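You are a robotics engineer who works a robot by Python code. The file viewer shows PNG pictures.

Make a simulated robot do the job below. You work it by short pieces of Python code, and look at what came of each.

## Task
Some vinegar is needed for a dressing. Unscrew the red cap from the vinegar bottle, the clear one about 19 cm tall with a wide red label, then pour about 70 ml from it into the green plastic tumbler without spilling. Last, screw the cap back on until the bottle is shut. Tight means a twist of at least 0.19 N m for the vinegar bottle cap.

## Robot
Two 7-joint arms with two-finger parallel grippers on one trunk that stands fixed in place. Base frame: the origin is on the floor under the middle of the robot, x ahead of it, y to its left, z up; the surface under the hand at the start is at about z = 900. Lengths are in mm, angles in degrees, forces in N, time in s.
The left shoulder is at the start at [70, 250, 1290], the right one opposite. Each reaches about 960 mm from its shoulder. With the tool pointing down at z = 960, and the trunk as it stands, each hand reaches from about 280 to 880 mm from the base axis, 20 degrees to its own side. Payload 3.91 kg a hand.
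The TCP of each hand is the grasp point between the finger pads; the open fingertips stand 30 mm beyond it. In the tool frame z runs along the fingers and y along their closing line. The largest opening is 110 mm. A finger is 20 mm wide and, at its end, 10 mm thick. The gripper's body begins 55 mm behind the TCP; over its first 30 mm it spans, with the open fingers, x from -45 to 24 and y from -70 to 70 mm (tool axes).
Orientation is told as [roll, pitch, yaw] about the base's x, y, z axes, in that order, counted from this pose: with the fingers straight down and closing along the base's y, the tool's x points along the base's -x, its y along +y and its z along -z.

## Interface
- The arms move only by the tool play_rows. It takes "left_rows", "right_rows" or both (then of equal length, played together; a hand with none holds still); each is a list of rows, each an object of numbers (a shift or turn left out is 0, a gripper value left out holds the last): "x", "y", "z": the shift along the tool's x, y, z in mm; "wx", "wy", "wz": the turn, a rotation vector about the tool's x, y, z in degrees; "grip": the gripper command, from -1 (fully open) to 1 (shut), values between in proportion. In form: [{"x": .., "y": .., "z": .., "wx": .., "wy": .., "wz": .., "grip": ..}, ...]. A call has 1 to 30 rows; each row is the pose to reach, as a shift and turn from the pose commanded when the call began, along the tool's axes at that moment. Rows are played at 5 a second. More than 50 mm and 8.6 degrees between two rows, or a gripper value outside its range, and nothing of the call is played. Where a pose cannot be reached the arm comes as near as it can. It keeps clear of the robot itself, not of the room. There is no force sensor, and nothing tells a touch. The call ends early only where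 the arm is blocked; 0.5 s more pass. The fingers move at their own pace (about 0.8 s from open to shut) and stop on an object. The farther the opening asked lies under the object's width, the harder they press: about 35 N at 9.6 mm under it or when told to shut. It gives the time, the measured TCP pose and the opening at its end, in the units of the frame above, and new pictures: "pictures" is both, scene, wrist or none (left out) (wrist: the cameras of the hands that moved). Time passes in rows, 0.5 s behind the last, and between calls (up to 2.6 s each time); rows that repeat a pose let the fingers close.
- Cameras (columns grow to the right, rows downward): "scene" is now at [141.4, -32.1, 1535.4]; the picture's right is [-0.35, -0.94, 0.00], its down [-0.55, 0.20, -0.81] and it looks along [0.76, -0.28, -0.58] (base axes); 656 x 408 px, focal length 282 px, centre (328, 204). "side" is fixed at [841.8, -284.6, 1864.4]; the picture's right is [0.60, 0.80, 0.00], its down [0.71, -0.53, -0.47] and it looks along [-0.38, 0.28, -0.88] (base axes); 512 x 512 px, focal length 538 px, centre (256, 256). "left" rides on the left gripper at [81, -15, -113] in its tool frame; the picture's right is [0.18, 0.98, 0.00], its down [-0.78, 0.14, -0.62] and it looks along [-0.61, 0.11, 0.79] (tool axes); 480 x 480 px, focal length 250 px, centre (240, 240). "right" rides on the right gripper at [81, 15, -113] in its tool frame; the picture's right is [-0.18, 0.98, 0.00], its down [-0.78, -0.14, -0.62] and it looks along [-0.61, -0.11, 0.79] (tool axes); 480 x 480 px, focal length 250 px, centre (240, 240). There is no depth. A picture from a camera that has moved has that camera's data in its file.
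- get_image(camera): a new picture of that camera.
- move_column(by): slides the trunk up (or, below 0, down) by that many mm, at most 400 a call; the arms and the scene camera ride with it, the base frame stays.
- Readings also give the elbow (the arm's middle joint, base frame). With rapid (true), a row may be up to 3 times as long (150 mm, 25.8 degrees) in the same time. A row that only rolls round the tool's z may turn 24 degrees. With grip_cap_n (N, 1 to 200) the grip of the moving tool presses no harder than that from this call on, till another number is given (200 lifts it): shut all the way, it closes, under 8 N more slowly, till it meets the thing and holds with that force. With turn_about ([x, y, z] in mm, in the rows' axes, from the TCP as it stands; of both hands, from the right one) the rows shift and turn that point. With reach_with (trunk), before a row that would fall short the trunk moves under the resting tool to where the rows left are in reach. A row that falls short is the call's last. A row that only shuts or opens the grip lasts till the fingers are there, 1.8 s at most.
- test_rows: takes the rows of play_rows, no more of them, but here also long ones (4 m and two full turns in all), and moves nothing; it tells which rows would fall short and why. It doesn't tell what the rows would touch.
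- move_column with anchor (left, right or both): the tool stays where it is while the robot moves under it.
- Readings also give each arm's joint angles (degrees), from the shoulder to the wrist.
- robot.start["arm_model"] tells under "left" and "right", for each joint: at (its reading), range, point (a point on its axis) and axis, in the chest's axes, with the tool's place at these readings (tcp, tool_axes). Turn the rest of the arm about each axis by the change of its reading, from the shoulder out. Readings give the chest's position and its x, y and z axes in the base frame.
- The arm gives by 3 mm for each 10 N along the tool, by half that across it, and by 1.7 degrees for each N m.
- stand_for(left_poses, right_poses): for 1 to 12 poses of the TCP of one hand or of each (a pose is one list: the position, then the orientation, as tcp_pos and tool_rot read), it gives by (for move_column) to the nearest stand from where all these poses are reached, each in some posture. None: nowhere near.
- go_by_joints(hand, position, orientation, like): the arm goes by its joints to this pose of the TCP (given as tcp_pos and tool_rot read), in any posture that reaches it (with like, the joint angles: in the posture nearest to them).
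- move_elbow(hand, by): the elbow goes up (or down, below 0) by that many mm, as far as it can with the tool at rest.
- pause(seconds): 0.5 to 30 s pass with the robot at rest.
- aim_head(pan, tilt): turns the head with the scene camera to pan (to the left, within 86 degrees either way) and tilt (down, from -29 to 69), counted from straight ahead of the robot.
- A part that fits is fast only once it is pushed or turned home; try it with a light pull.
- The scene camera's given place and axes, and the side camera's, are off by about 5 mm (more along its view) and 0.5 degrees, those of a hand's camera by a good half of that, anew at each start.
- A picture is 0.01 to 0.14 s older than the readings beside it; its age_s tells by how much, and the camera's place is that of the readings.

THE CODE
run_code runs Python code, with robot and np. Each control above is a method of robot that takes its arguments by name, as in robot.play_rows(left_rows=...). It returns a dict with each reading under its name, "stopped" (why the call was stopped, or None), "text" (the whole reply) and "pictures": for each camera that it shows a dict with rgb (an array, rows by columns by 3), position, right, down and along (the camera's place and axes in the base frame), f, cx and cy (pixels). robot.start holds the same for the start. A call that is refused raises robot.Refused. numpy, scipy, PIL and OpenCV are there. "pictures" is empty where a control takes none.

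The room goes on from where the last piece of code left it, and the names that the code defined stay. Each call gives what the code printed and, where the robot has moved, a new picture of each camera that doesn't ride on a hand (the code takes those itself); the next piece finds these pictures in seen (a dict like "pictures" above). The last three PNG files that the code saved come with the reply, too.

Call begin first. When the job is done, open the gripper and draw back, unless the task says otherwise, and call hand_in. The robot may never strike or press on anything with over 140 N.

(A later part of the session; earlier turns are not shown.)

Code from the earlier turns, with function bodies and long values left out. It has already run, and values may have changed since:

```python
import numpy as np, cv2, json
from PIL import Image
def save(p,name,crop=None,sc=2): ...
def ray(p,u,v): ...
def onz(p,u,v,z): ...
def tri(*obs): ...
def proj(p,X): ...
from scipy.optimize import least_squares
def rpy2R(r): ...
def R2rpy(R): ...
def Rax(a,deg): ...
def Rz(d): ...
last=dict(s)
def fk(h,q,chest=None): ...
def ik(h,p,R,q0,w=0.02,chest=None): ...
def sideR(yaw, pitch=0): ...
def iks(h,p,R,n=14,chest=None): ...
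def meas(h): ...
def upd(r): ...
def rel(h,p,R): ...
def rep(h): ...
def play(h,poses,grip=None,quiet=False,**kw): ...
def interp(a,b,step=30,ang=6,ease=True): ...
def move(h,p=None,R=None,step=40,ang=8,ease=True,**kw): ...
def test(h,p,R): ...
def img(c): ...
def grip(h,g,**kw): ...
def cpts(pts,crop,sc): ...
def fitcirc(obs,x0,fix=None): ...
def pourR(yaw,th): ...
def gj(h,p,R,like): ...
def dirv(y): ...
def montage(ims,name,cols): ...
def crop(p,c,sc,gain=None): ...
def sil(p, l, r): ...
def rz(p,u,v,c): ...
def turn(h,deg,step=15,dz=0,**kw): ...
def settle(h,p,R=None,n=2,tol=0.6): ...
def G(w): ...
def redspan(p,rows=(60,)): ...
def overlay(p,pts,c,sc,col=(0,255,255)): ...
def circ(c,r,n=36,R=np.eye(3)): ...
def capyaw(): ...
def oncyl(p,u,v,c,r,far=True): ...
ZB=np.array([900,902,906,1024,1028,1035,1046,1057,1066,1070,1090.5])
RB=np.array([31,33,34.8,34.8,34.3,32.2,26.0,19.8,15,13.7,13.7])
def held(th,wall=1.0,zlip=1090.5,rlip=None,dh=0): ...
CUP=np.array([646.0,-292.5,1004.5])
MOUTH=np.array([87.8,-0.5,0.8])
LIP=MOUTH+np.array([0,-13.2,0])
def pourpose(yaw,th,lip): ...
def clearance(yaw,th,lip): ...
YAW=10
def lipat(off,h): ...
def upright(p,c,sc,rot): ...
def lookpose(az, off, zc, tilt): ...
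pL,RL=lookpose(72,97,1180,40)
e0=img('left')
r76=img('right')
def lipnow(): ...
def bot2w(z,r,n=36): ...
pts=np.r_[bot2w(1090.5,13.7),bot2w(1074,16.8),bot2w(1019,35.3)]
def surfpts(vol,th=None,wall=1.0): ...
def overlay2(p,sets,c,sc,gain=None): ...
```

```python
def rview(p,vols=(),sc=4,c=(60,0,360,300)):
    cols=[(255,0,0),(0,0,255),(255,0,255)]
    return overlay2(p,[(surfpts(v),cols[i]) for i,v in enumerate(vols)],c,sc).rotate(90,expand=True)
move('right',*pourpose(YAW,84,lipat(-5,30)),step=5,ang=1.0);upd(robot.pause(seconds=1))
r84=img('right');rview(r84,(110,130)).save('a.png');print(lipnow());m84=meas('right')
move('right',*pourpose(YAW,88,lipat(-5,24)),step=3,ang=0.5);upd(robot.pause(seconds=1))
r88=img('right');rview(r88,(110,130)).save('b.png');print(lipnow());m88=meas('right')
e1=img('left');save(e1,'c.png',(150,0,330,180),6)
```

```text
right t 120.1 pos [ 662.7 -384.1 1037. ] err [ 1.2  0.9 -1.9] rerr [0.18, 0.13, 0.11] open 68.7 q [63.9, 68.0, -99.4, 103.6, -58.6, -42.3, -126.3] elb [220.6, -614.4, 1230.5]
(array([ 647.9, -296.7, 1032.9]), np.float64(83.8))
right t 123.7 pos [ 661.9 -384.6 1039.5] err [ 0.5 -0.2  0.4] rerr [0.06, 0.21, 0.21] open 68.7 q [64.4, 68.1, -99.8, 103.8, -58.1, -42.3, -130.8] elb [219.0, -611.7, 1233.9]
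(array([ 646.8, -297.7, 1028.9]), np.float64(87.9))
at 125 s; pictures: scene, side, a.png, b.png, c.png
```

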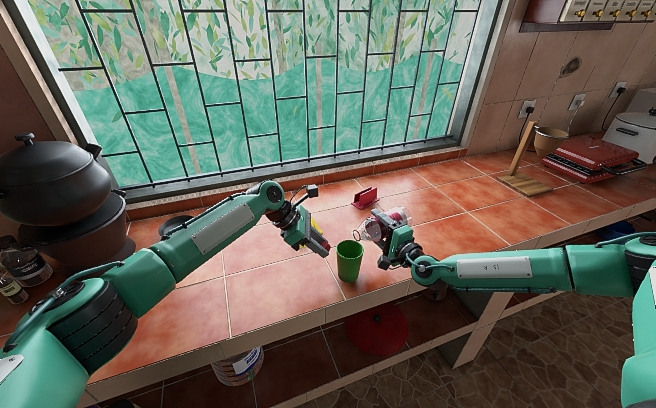

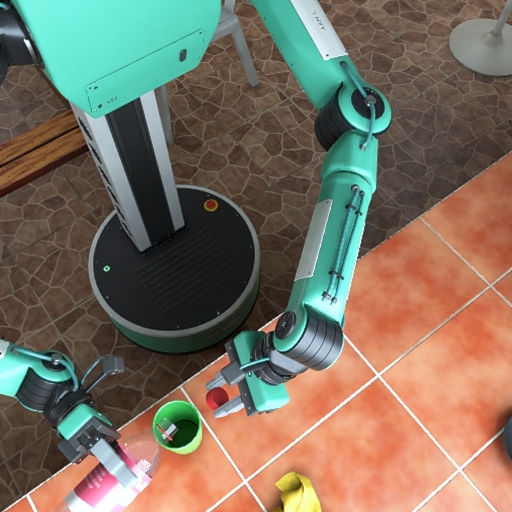

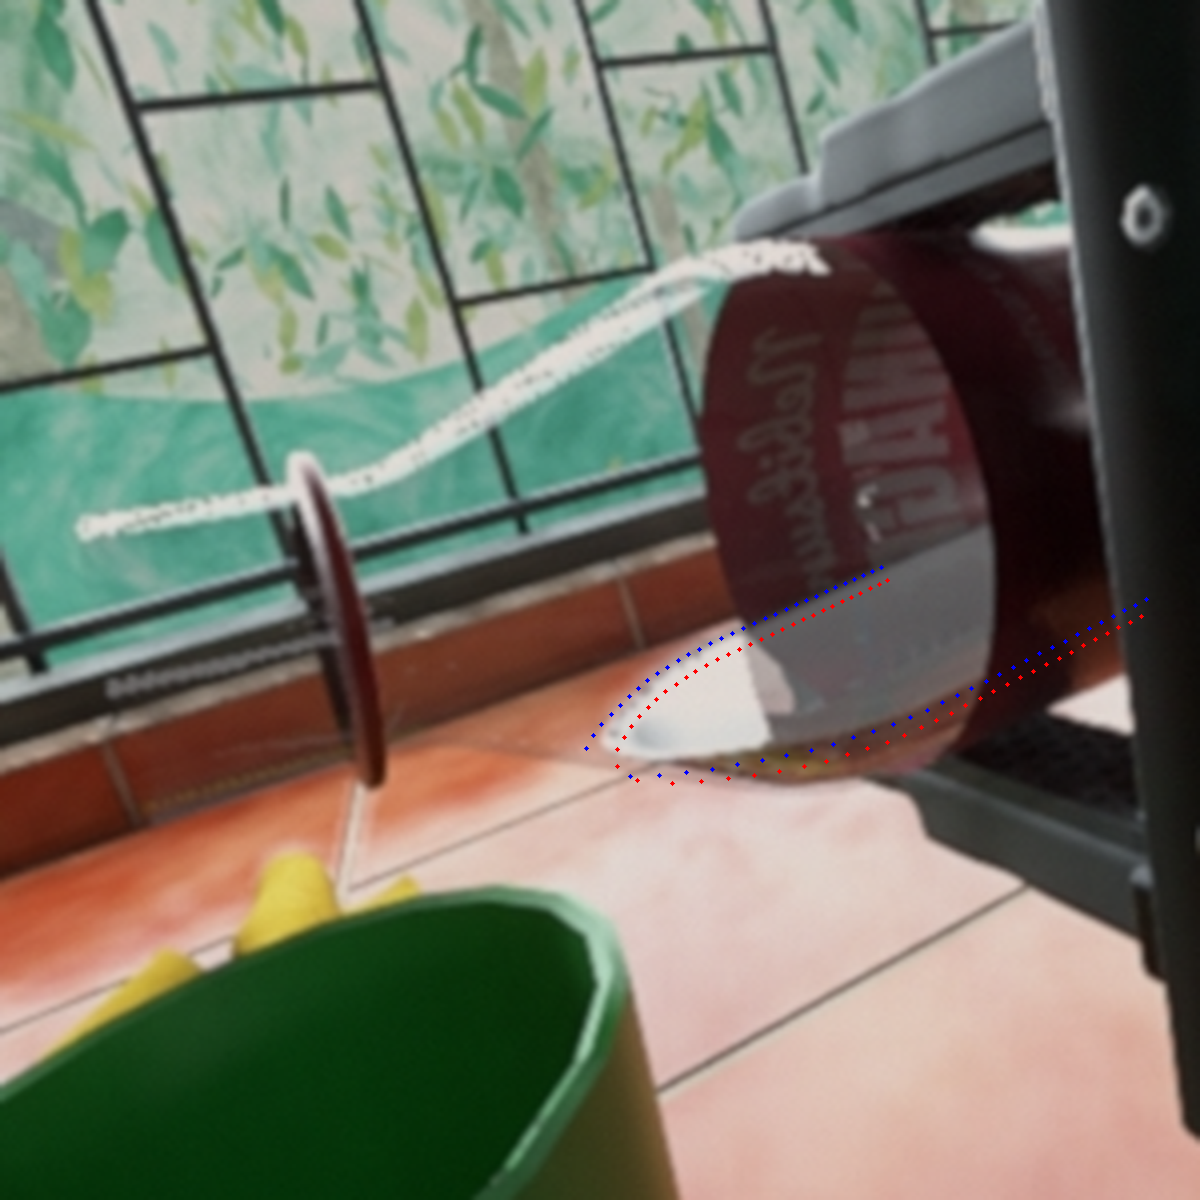

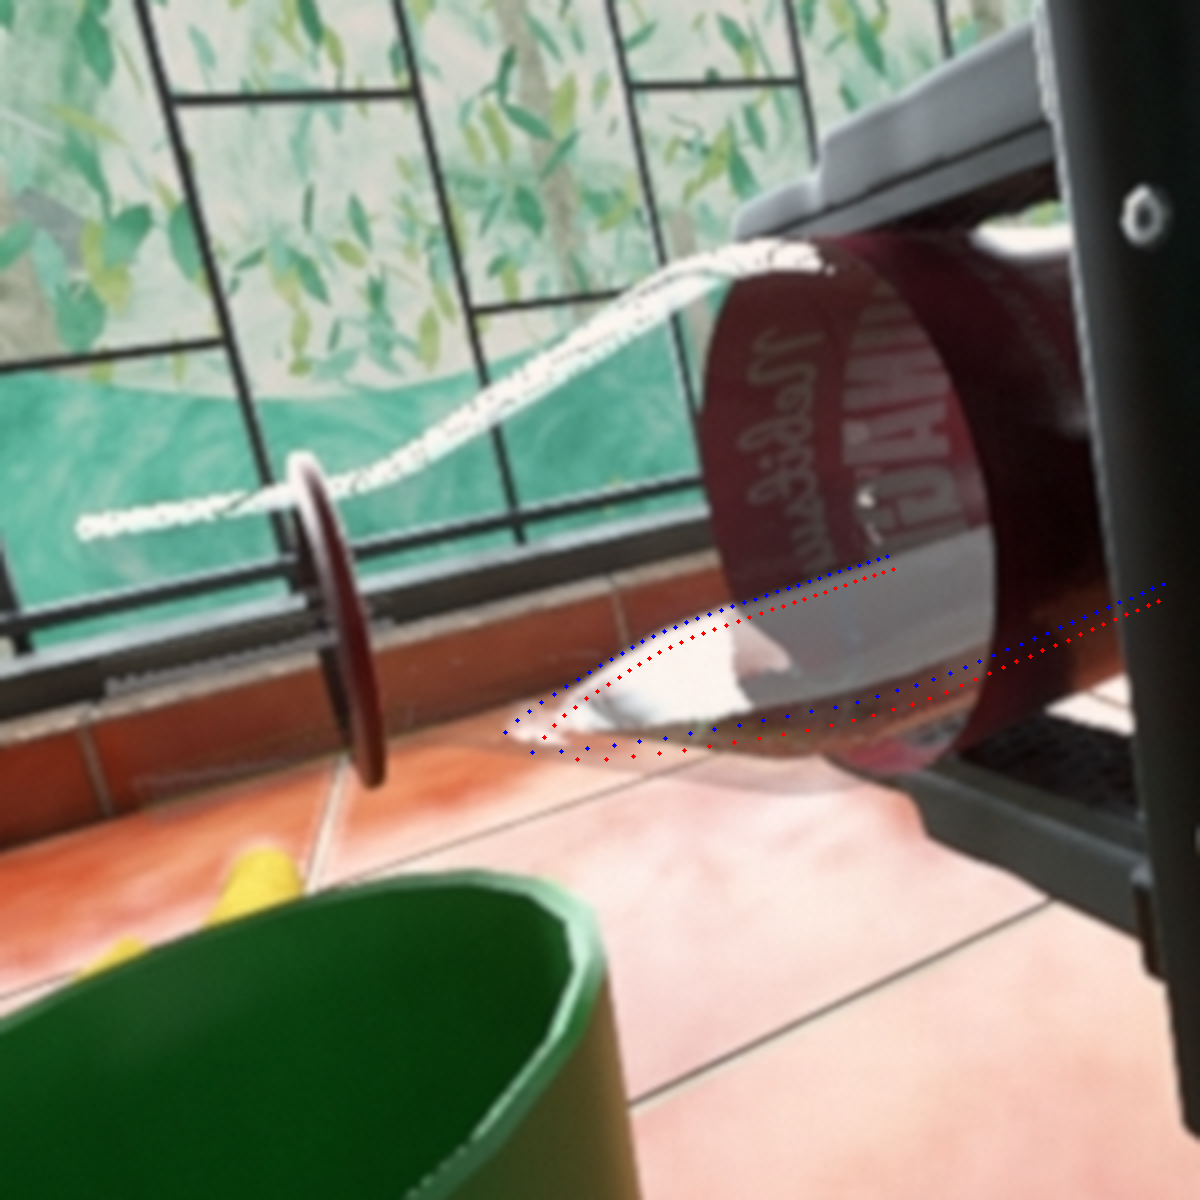

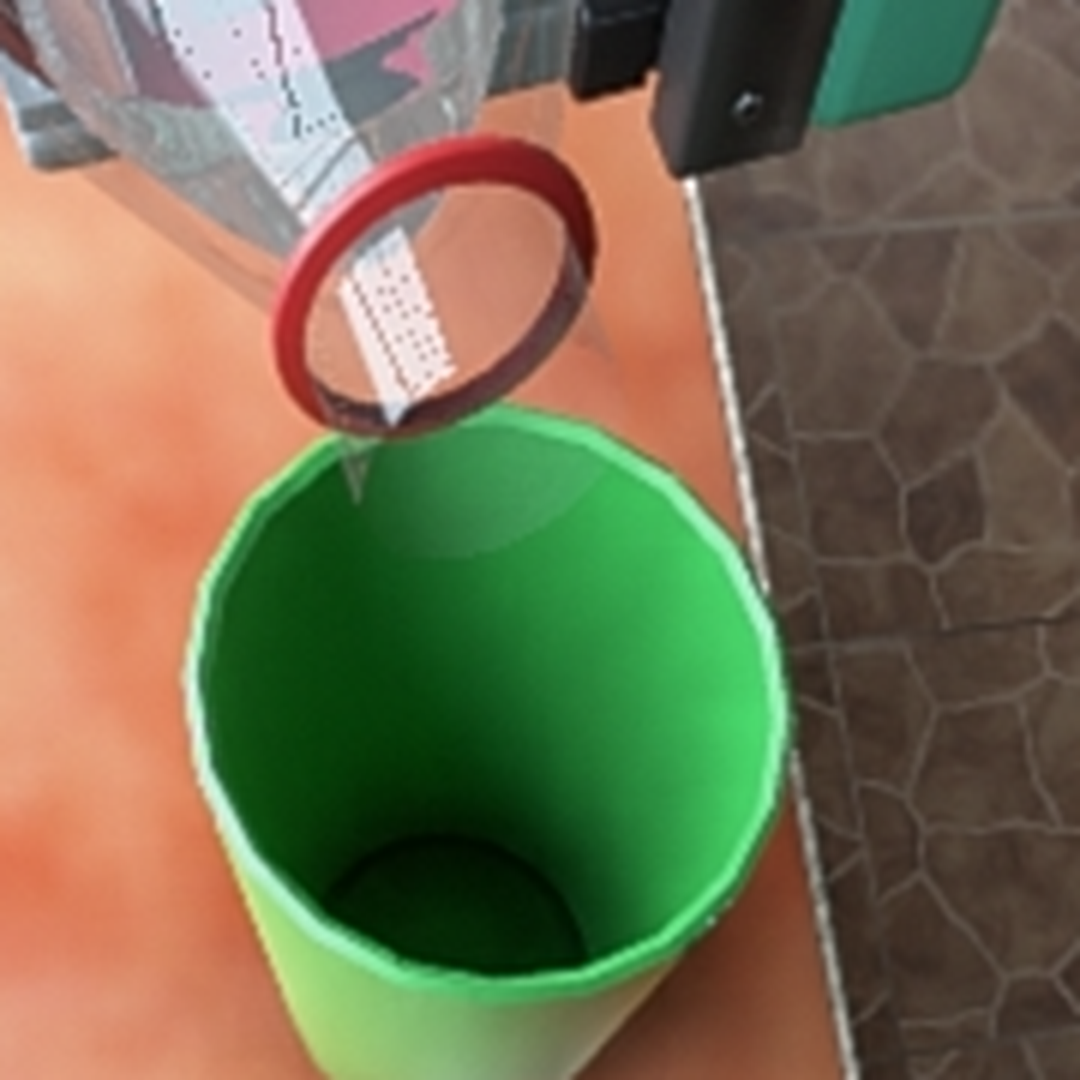

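```python
def tilt(th,off=-5,h=22,ang=0.5,wait=1.0):
    move('right',*pourpose(YAW,th,lipat(off,h)),step=3,ang=ang,ease=False,quiet=True)
    if wait: upd(robot.pause(seconds=wait))
    print('t',last['clock'],lipnow())
def both(name):
    r=img('right');l=img('left')
    montage([crop(r,(80,0,260,180),4).rotate(90,expand=True),crop(l,(150,0,330,180),4,0.7)],name,2);return r,l
tilt(91);p91=both('a.png')
tilt(92.5);p92=both('b.png')
```

```text
t 128.1 (array([ 647.7, -297.5, 1026.9]), np.float64(90.89999999999999))
t 130.2 (array([ 647.2, -297.9, 1027.8]), np.float64(92.10000000000001))
at 130 s; pictures: scene, side, a.png, b.png
```

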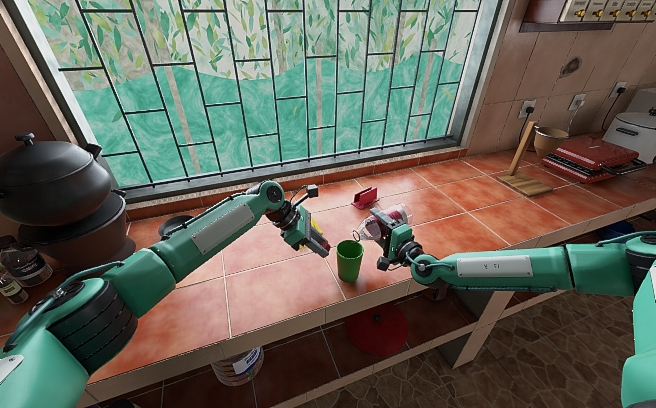

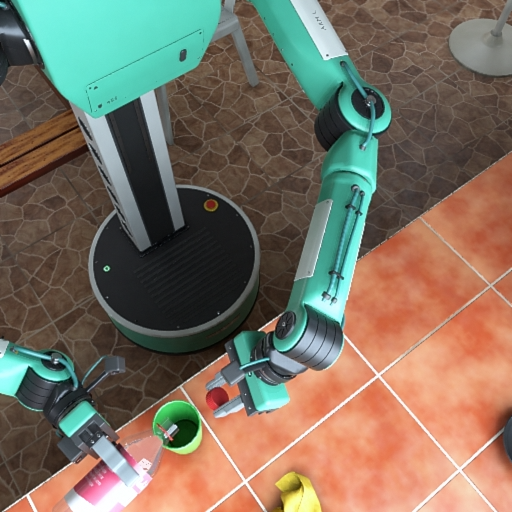

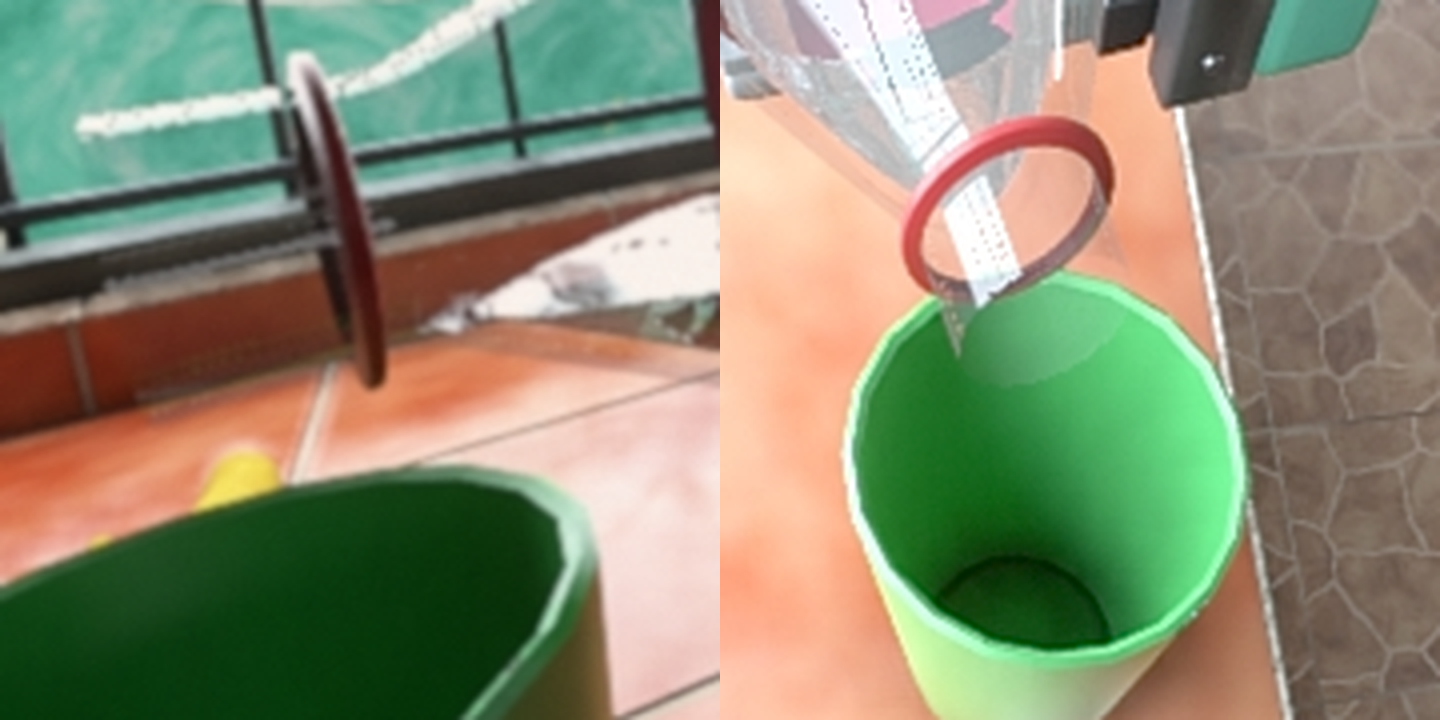

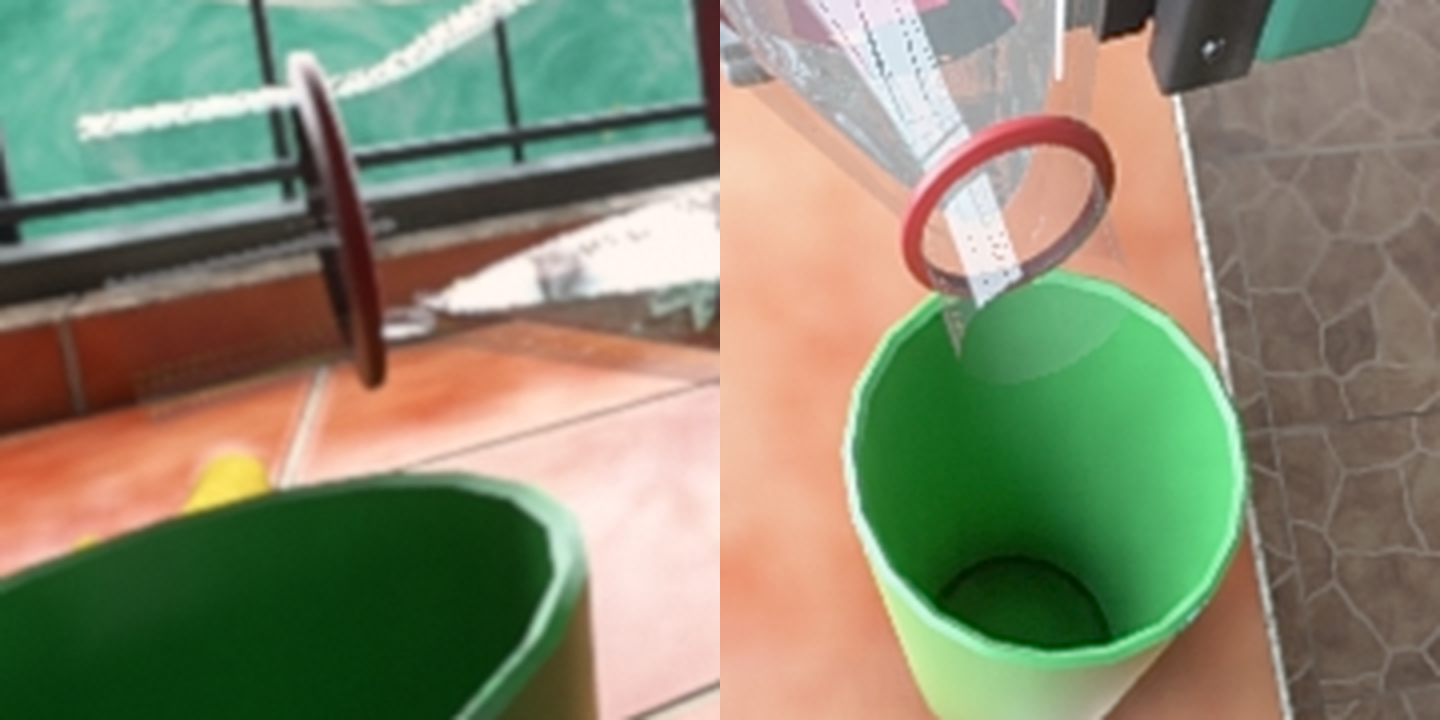

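```python
tilt(93.5);p93=both('a.png')
tilt(94.5);p94=both('b.png')
```

```text
t 132.3 (array([ 645.2, -294.7, 1027.5]), np.float64(93.19999999999999))
t 136.4 (array([ 646.2, -296.7, 1025.4]), np.float64(94.4))
at 138 s; pictures: scene, side, a.png, b.png
```

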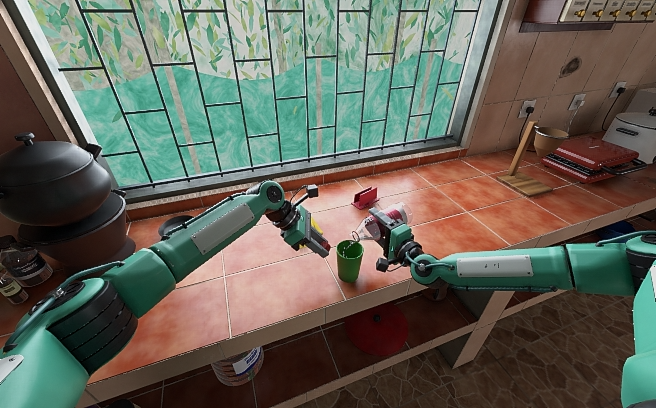

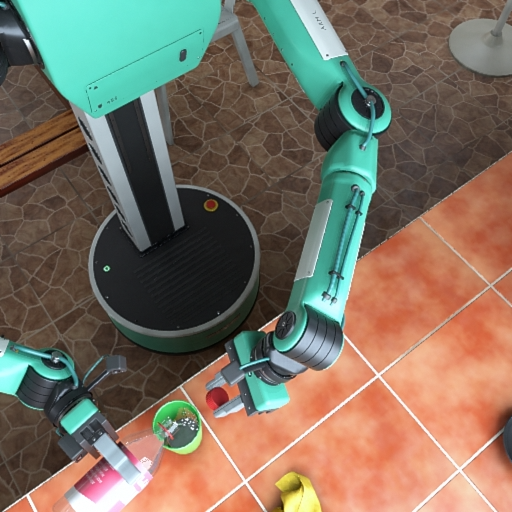

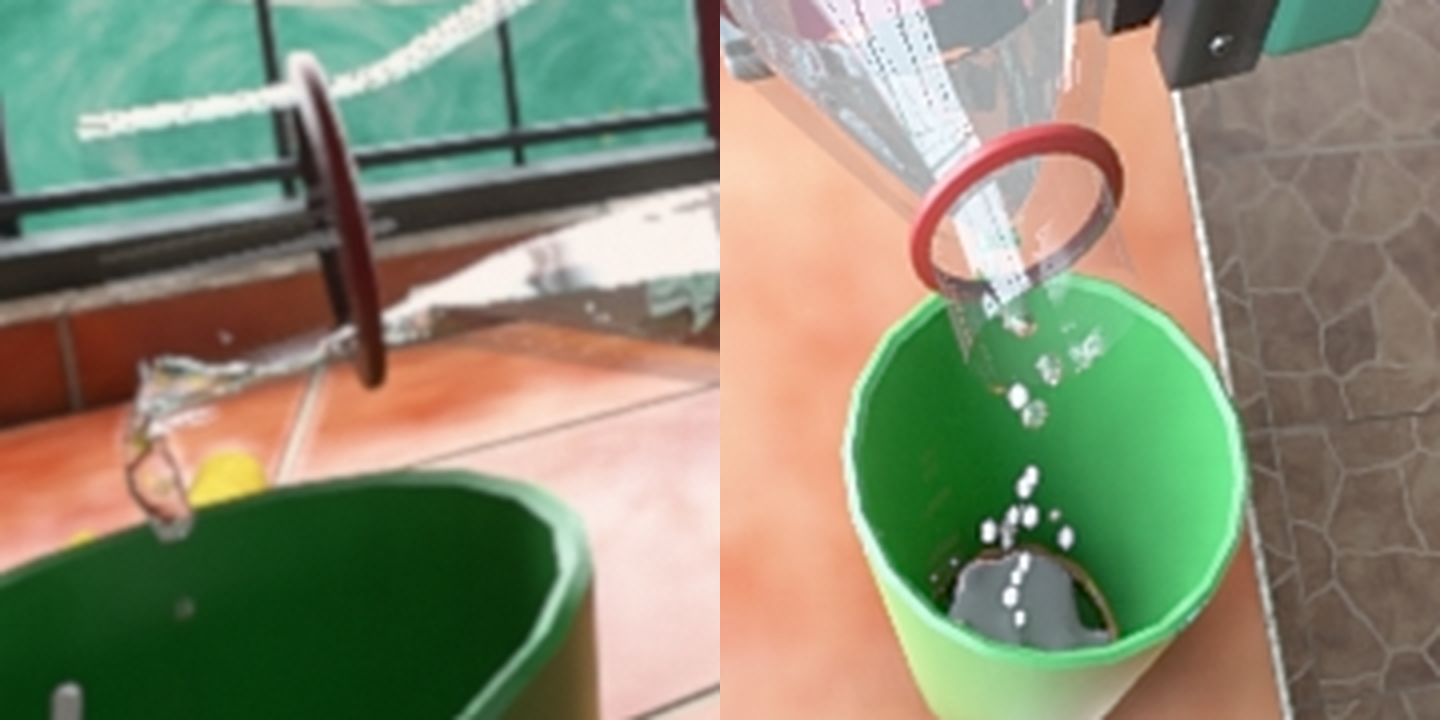

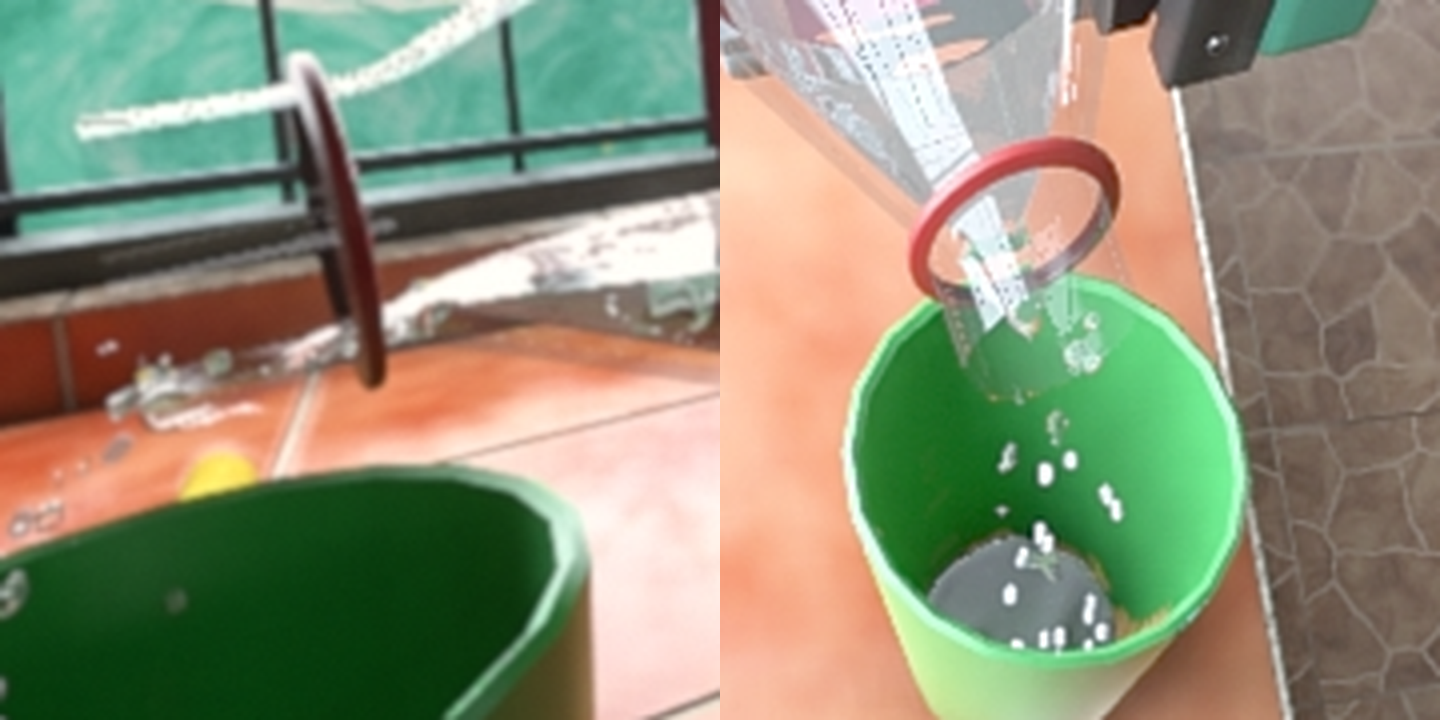

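```python
tilt(94.5,off=-10,h=17,wait=4)
p94b=both('a.png')
tilt(88,off=-8,h=22,ang=1.5,wait=2)
p88b=both('b.png')
rview(p88b[0],(70,90)).save('c.png')
```

```text
t 146.1 (array([ 646.7, -302. , 1021.4]), np.float64(94.4))
t 151.9 (array([ 646.6, -299.3, 1025.6]), np.float64(88.10000000000001))
at 152 s; pictures: scene, side, a.png, b.png, c.png
```

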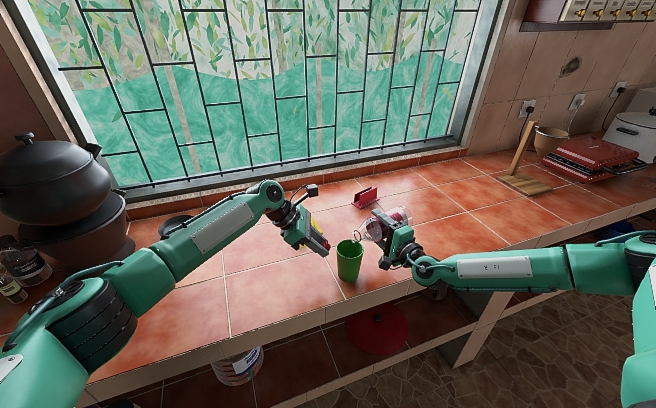

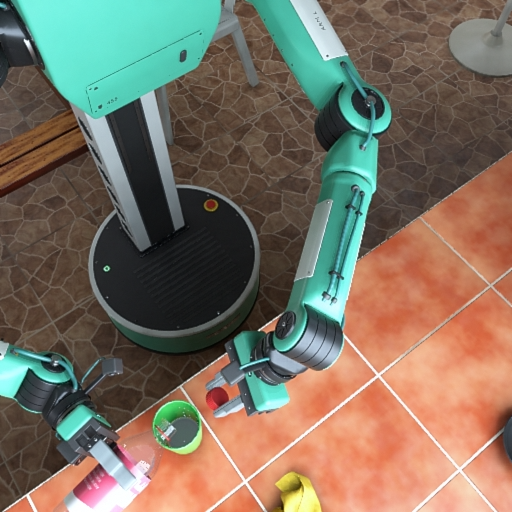

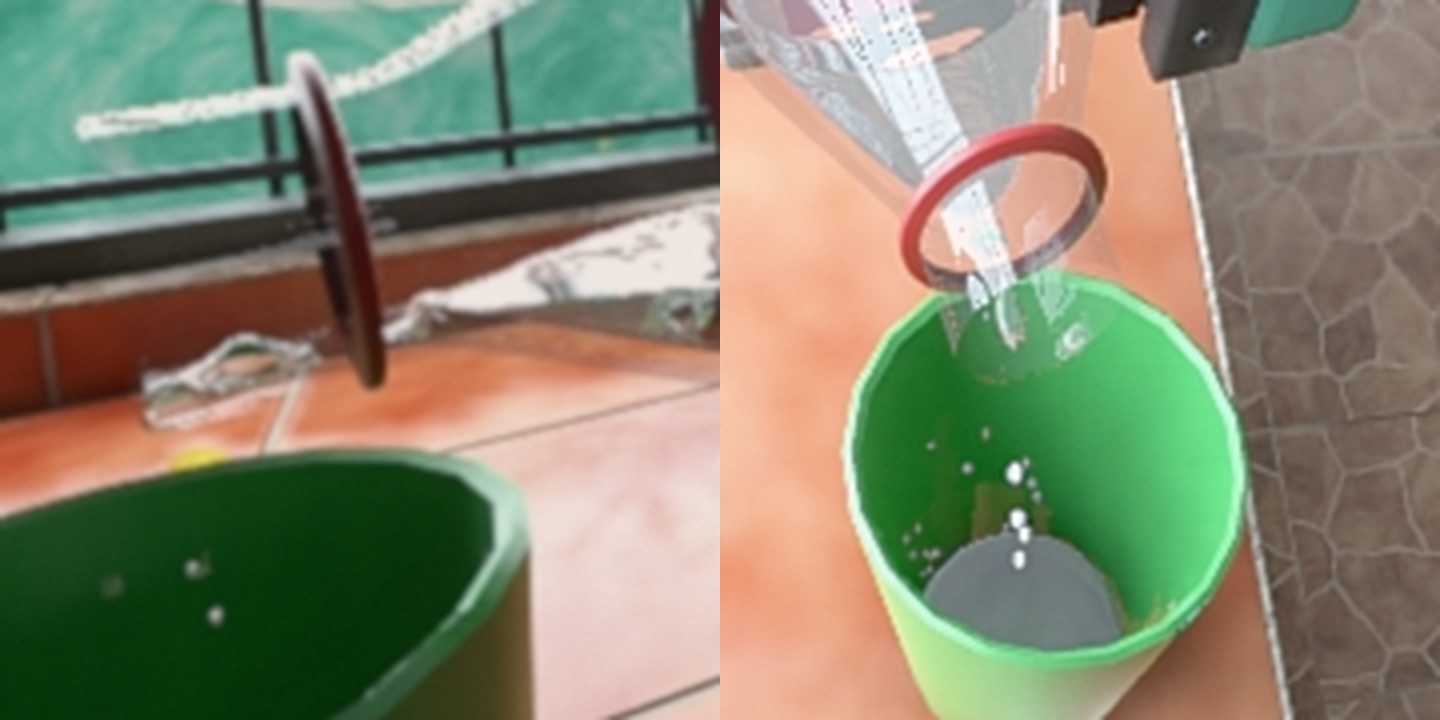

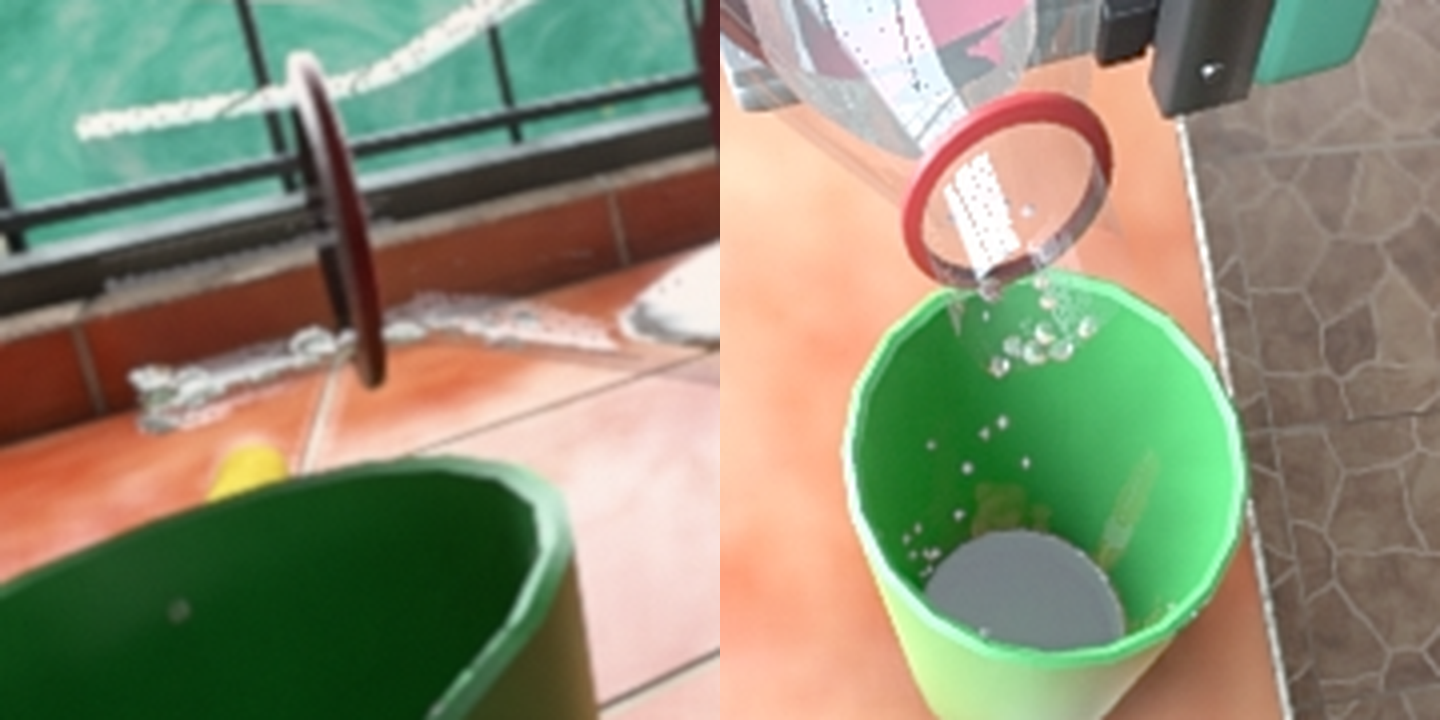

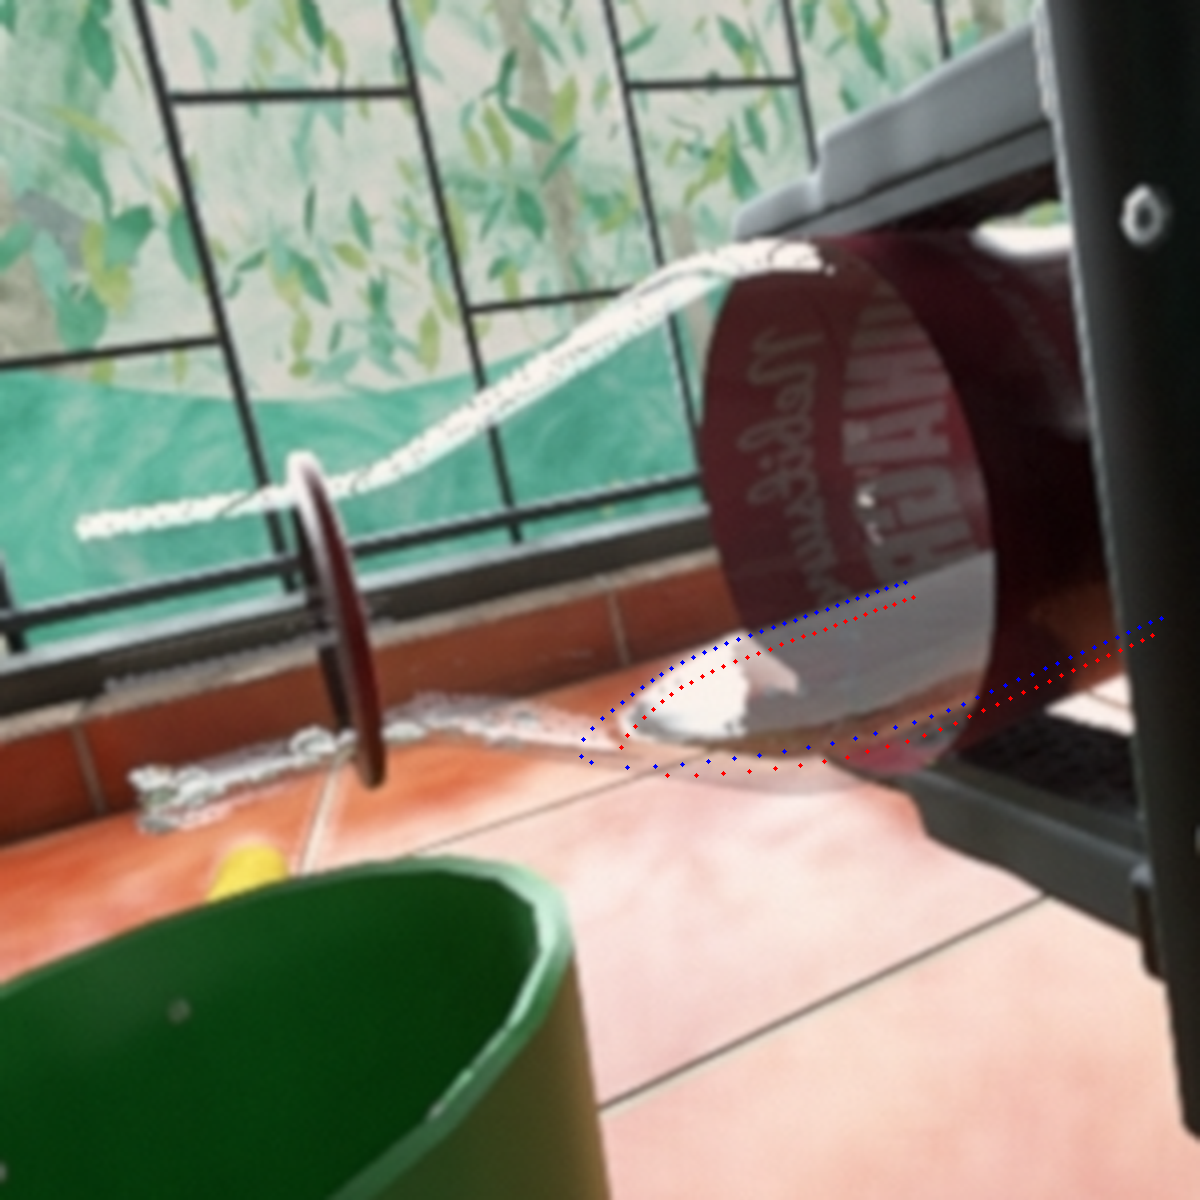

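```python
from scipy.ndimage import map_coordinates, gaussian_filter
def fixedcam(p,ref): 
    q=dict(ref);q['rgb']=p['rgb'];return q
# rim (outer + inner) and floor edge in the dry picture e1 (crop 150,0 x6)
kk=(150,0)
e_rim_out=cpts([(183,680),(792,715),(497,403),(205,580),(255,492),(590,423),(680,475),(745,555),(775,810),(715,925),(610,990),(490,1003),(385,980),(290,935),(205,790)],kk,6)
e_flo=cpts([(440,833),(400,840),(360,862),(335,890),(490,840),(535,866),(570,910),(585,950)],kk,6)
print('rim free',fitcirc([(e1,e_rim_out)],[646,-292,1004,37.6],{2:1004.5}),fitcirc([(e1,e_rim_out)],[646,-292,1004,37.6],{3:37.6}))
print('floor',fitcirc([(e1,e_flo)],[646,-292,902,26.5],{2:902}),fitcirc([(e1,e_flo)],[646,-292,902,26.5],{2:902,3:26.5}))
def greyedge(p,c0,rad=(12,45),angs=range(-70,85,6)):
    a=np.asarray(p['rgb']).astype(float)
    f=(a[...,0]+a[...,2])/2/(a[...,1]+3)
    pts=[]
    for an in angs:
        t=np.arange(rad[0],rad[1],0.1);u=c0[0]+t*np.sin(np.radians(an));v=c0[1]-t*np.cos(np.radians(an))
        b=map_coordinates(a[...,2],[v-.5,u-.5],order=1);g=map_coordinates(f,[v-.5,u-.5],order=1)
        if np.median(g[:20])<0.75: continue
        i=np.argmax(g<0.6)
        if i<25: continue
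        hi=np.median(b[max(0,i-35):i-15]);lo=np.median(b[i+15:i+35]) if i+35<len(b) else b[-1]
        seg=np.arange(max(0,i-25),min(len(b),i+25));m=(hi+lo)/2
        j=seg[np.argmax(b[seg]<m)]
        pts.append((u[j],v[j]))
    return pts
lp=p88b[1]
ge=greyedge(lp,(226,156),rad=(8,45),angs=range(-60,80,6))
im=np.array(crop(lp,(190,115,270,175),14,0.7))
for u,v in ge: cv2.circle(im,(int((u-190)*14),int((v-115)*14)),3,(255,0,0),-1)
for u,v in e_flo: cv2.circle(im,(int((u-190)*14),int((v-115)*14)),3,(0,0,255),-1)
Image.fromarray(im).save('a.png');crop(e1,(190,115,270,175),14,0.6).save('b.png')
print(lp['position'],e1['position'],np.round(lp['along'],4).tolist(),np.round(e1['along'],4).tolist())
for z in (912,915,918,921): print(fitcirc([(fixedcam(lp,e1),ge)],[646,-292,z,27],{2:z}))
```

```text
rim free (array([ 643.6, -288.1, 1004.5,   36.4]), 0.42) (array([ 642.6, -291.1,  998.6,   37.6]), 0.44)
floor (array([ 642.5, -291.1,  902. ,   25.6]), 0.07) (array([ 642.9, -290. ,  902. ,   26.5]), 0.28)
[ 675.  -200.2 1179.5] [ 675.  -200.2 1179.5] [-0.1187, -0.0051, -0.993] [-0.1187, -0.0051, -0.993]
(array([ 642.9, -290.6,  912. ,   28.8]), 0.52)
(array([ 643.2, -289.6,  915. ,   28.5]), 0.52)
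(array([ 643.6, -288.5,  918. ,   28.2]), 0.51)
(array([ 644. , -287.5,  921. ,   27.9]), 0.51)
at 152 s; pictures: a.png, b.png
```

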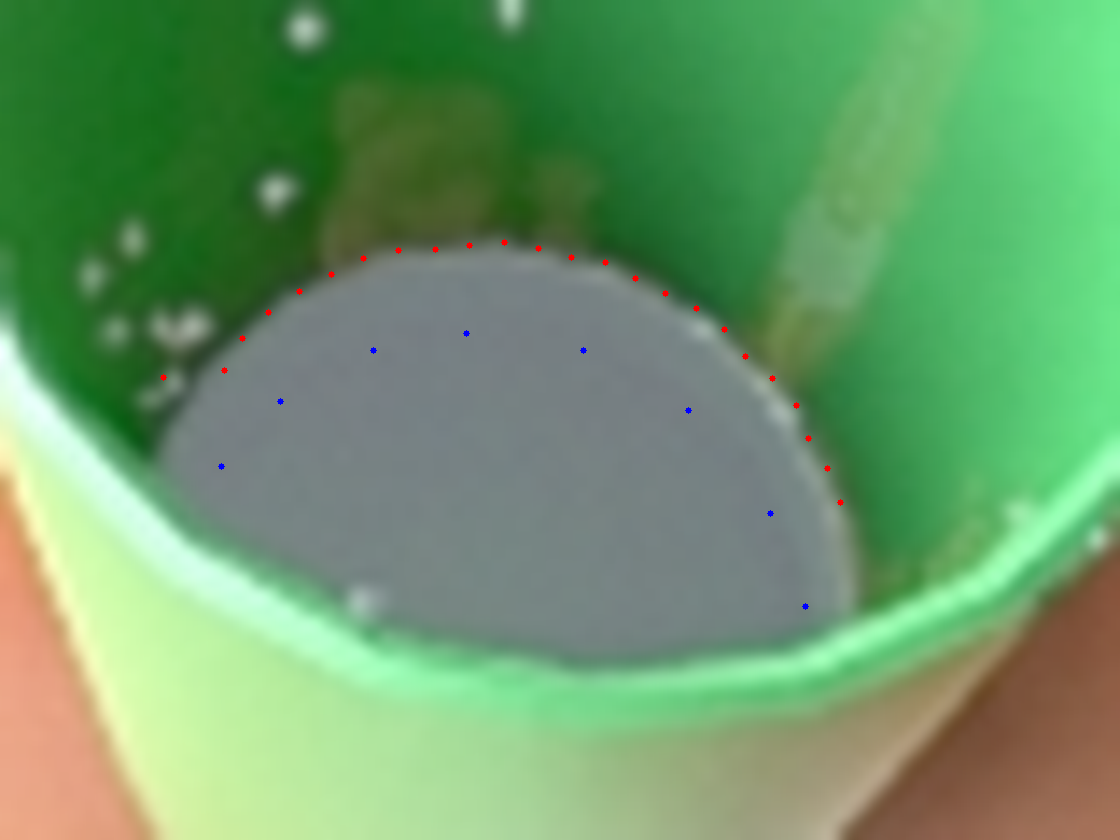

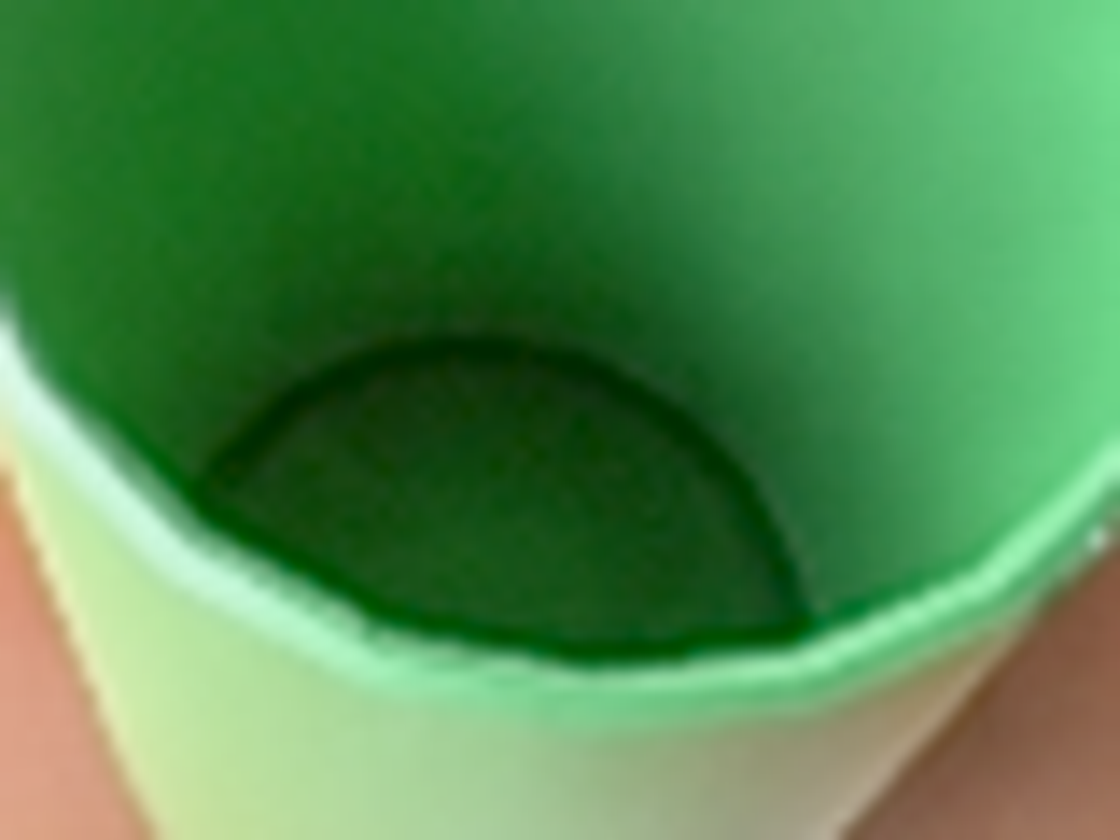

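```python
# left-camera gauge: tumbler axis as seen by this camera
zf,zr=896.1,998.6
cf,_=fitcirc([(e1,e_flo)],[646,-292,zf,26.5],{2:zf,3:26.5});print(cf)
cr=np.array([642.6,-291.1])
def cupV(h,r0=26.7,k=0.075): return np.pi*(r0*r0*h+r0*k*h*h+k*k*h**3/3)/1000
def level(p,angs=range(-54,80,6),c0=(227,153)):
    ge=greyedge(p,c0,rad=(8,48),angs=angs)
    def f(x):
        h=x[0];cc=cf[:2]+(cr-cf[:2])*h/102.5
        return [np.linalg.norm(onz(e1,u,v,zf+h)[:2]-cc)-(26.5+0.3+0.077*h) for u,v in ge]
    r=least_squares(f,[15.],loss='soft_l1',f_scale=0.3)
    return round(float(r.x[0]),1),round(float(cupV(r.x[0])),1),len(ge),round(float(np.std(r.fun)),2)
print(level(p88b[1]),level(p94b[1]),level(p94[1]))
from scipy.optimize import brentq
def bottlevol(p,m,uv,wall):
    # far-wall point of the surface -> volume
    pm,Rm=m;o,d=ray(p,*uv);o=Rm.T@(o-pm)-MOUTH;d=Rm.T@d
    def g(t):
        X=o+t*d;return np.hypot(X[1],X[2])-(np.interp(X[0]+1090.5,ZB,RB)-wall)
    t0=-(o[1]*d[1]+o[2]*d[2])/(d[1]**2+d[2]**2);X=o+brentq(g,t0,t0+100)*d
    th=np.degrees(np.arccos(Rm[2,0]));t=np.radians(th)
    h=(X[0]+1090.5)*np.cos(t)+X[1]*np.sin(t)
    return round(held(th,wall,dh=h-(1090.5*np.cos(t)-(13.7-wall)*np.sin(t))),1)
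def unrot(x,y,c=(60,0,360,300),sc=4): return (c[0]+(1200-y)/sc,c[1]+x/sc)
m88b=meas('right')
for wall in (1,2,3):
    print(wall,[bottlevol(r84,m84,unrot(*q),wall) for q in [(990,527),(745,632)]],[bottlevol(r88,m88,unrot(*q),wall) for q in [(988,524),(733,605)]],[bottlevol(p88b[0],m88b,unrot(*q),wall) for q in [(992,549),(747,637)]],[round(held(t,wall)) for t in (92,93,94.4,95,96,97,98)])
```

```text
[ 642.  -292.6  896.1   26.5]
(13.9, 32.4, 23, 0.21) (12.8, 29.8, 23, 1.56) (9.4, 21.7, 23, 1.48)
1 [120.2, 126.0] [130.0, 132.3] [94.7, 90.1] [99, 83, 61, 53, 40, 29, 22]
2 [112.2, 117.8] [120.7, 122.9] [87.1, 82.8] [98, 81, 60, 52, 39, 29, 22]
3 [104.4, 109.9] [111.9, 114.0] [79.8, 75.8] [96, 80, 59, 51, 38, 28, 21]
at 152 s; pictures: none, as the robot has not moved
```

```python
tilt(93.5,off=-11,h=17,ang=1.0,wait=0)
tilt(95.5,off=-11,h=16,ang=0.3,wait=2)
l=img('left');print(last['clock'],level(l));ims=[crop(l,(150,0,330,180),4,0.7)]
tilt(96.3,off=-11,h=16,ang=0.2,wait=3)
l=img('left');print(last['clock'],level(l));ims.append(crop(l,(150,0,330,180),4,0.7))
tilt(88,off=-8,h=22,ang=1.5,wait=2)
montage(ims,'a.png',2)
p88c=both('b.png');m88c=meas('right');print(level(p88c[1]))
rview(p88c[0],(50,70)).save('c.png')
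```

```text
t 153.4 (array([ 647.7, -302.1, 1020.4]), np.float64(93.3))
t 157.6 (array([ 647. , -302.6, 1020.7]), np.float64(95.2))
157.6 (15.2, 35.4, 23, 2.01)
t 162.9 (array([ 647.7, -304.1, 1021.3]), np.float64(96.39999999999999))
162.9 (20.5, 48.7, 23, 0.42)
t 167.7 (array([ 648.3, -299.5, 1025.9]), np.float64(88.2))
(21.7, 51.7, 23, 0.21)
at 168 s; pictures: scene, side, a.png, b.png, c.png
```

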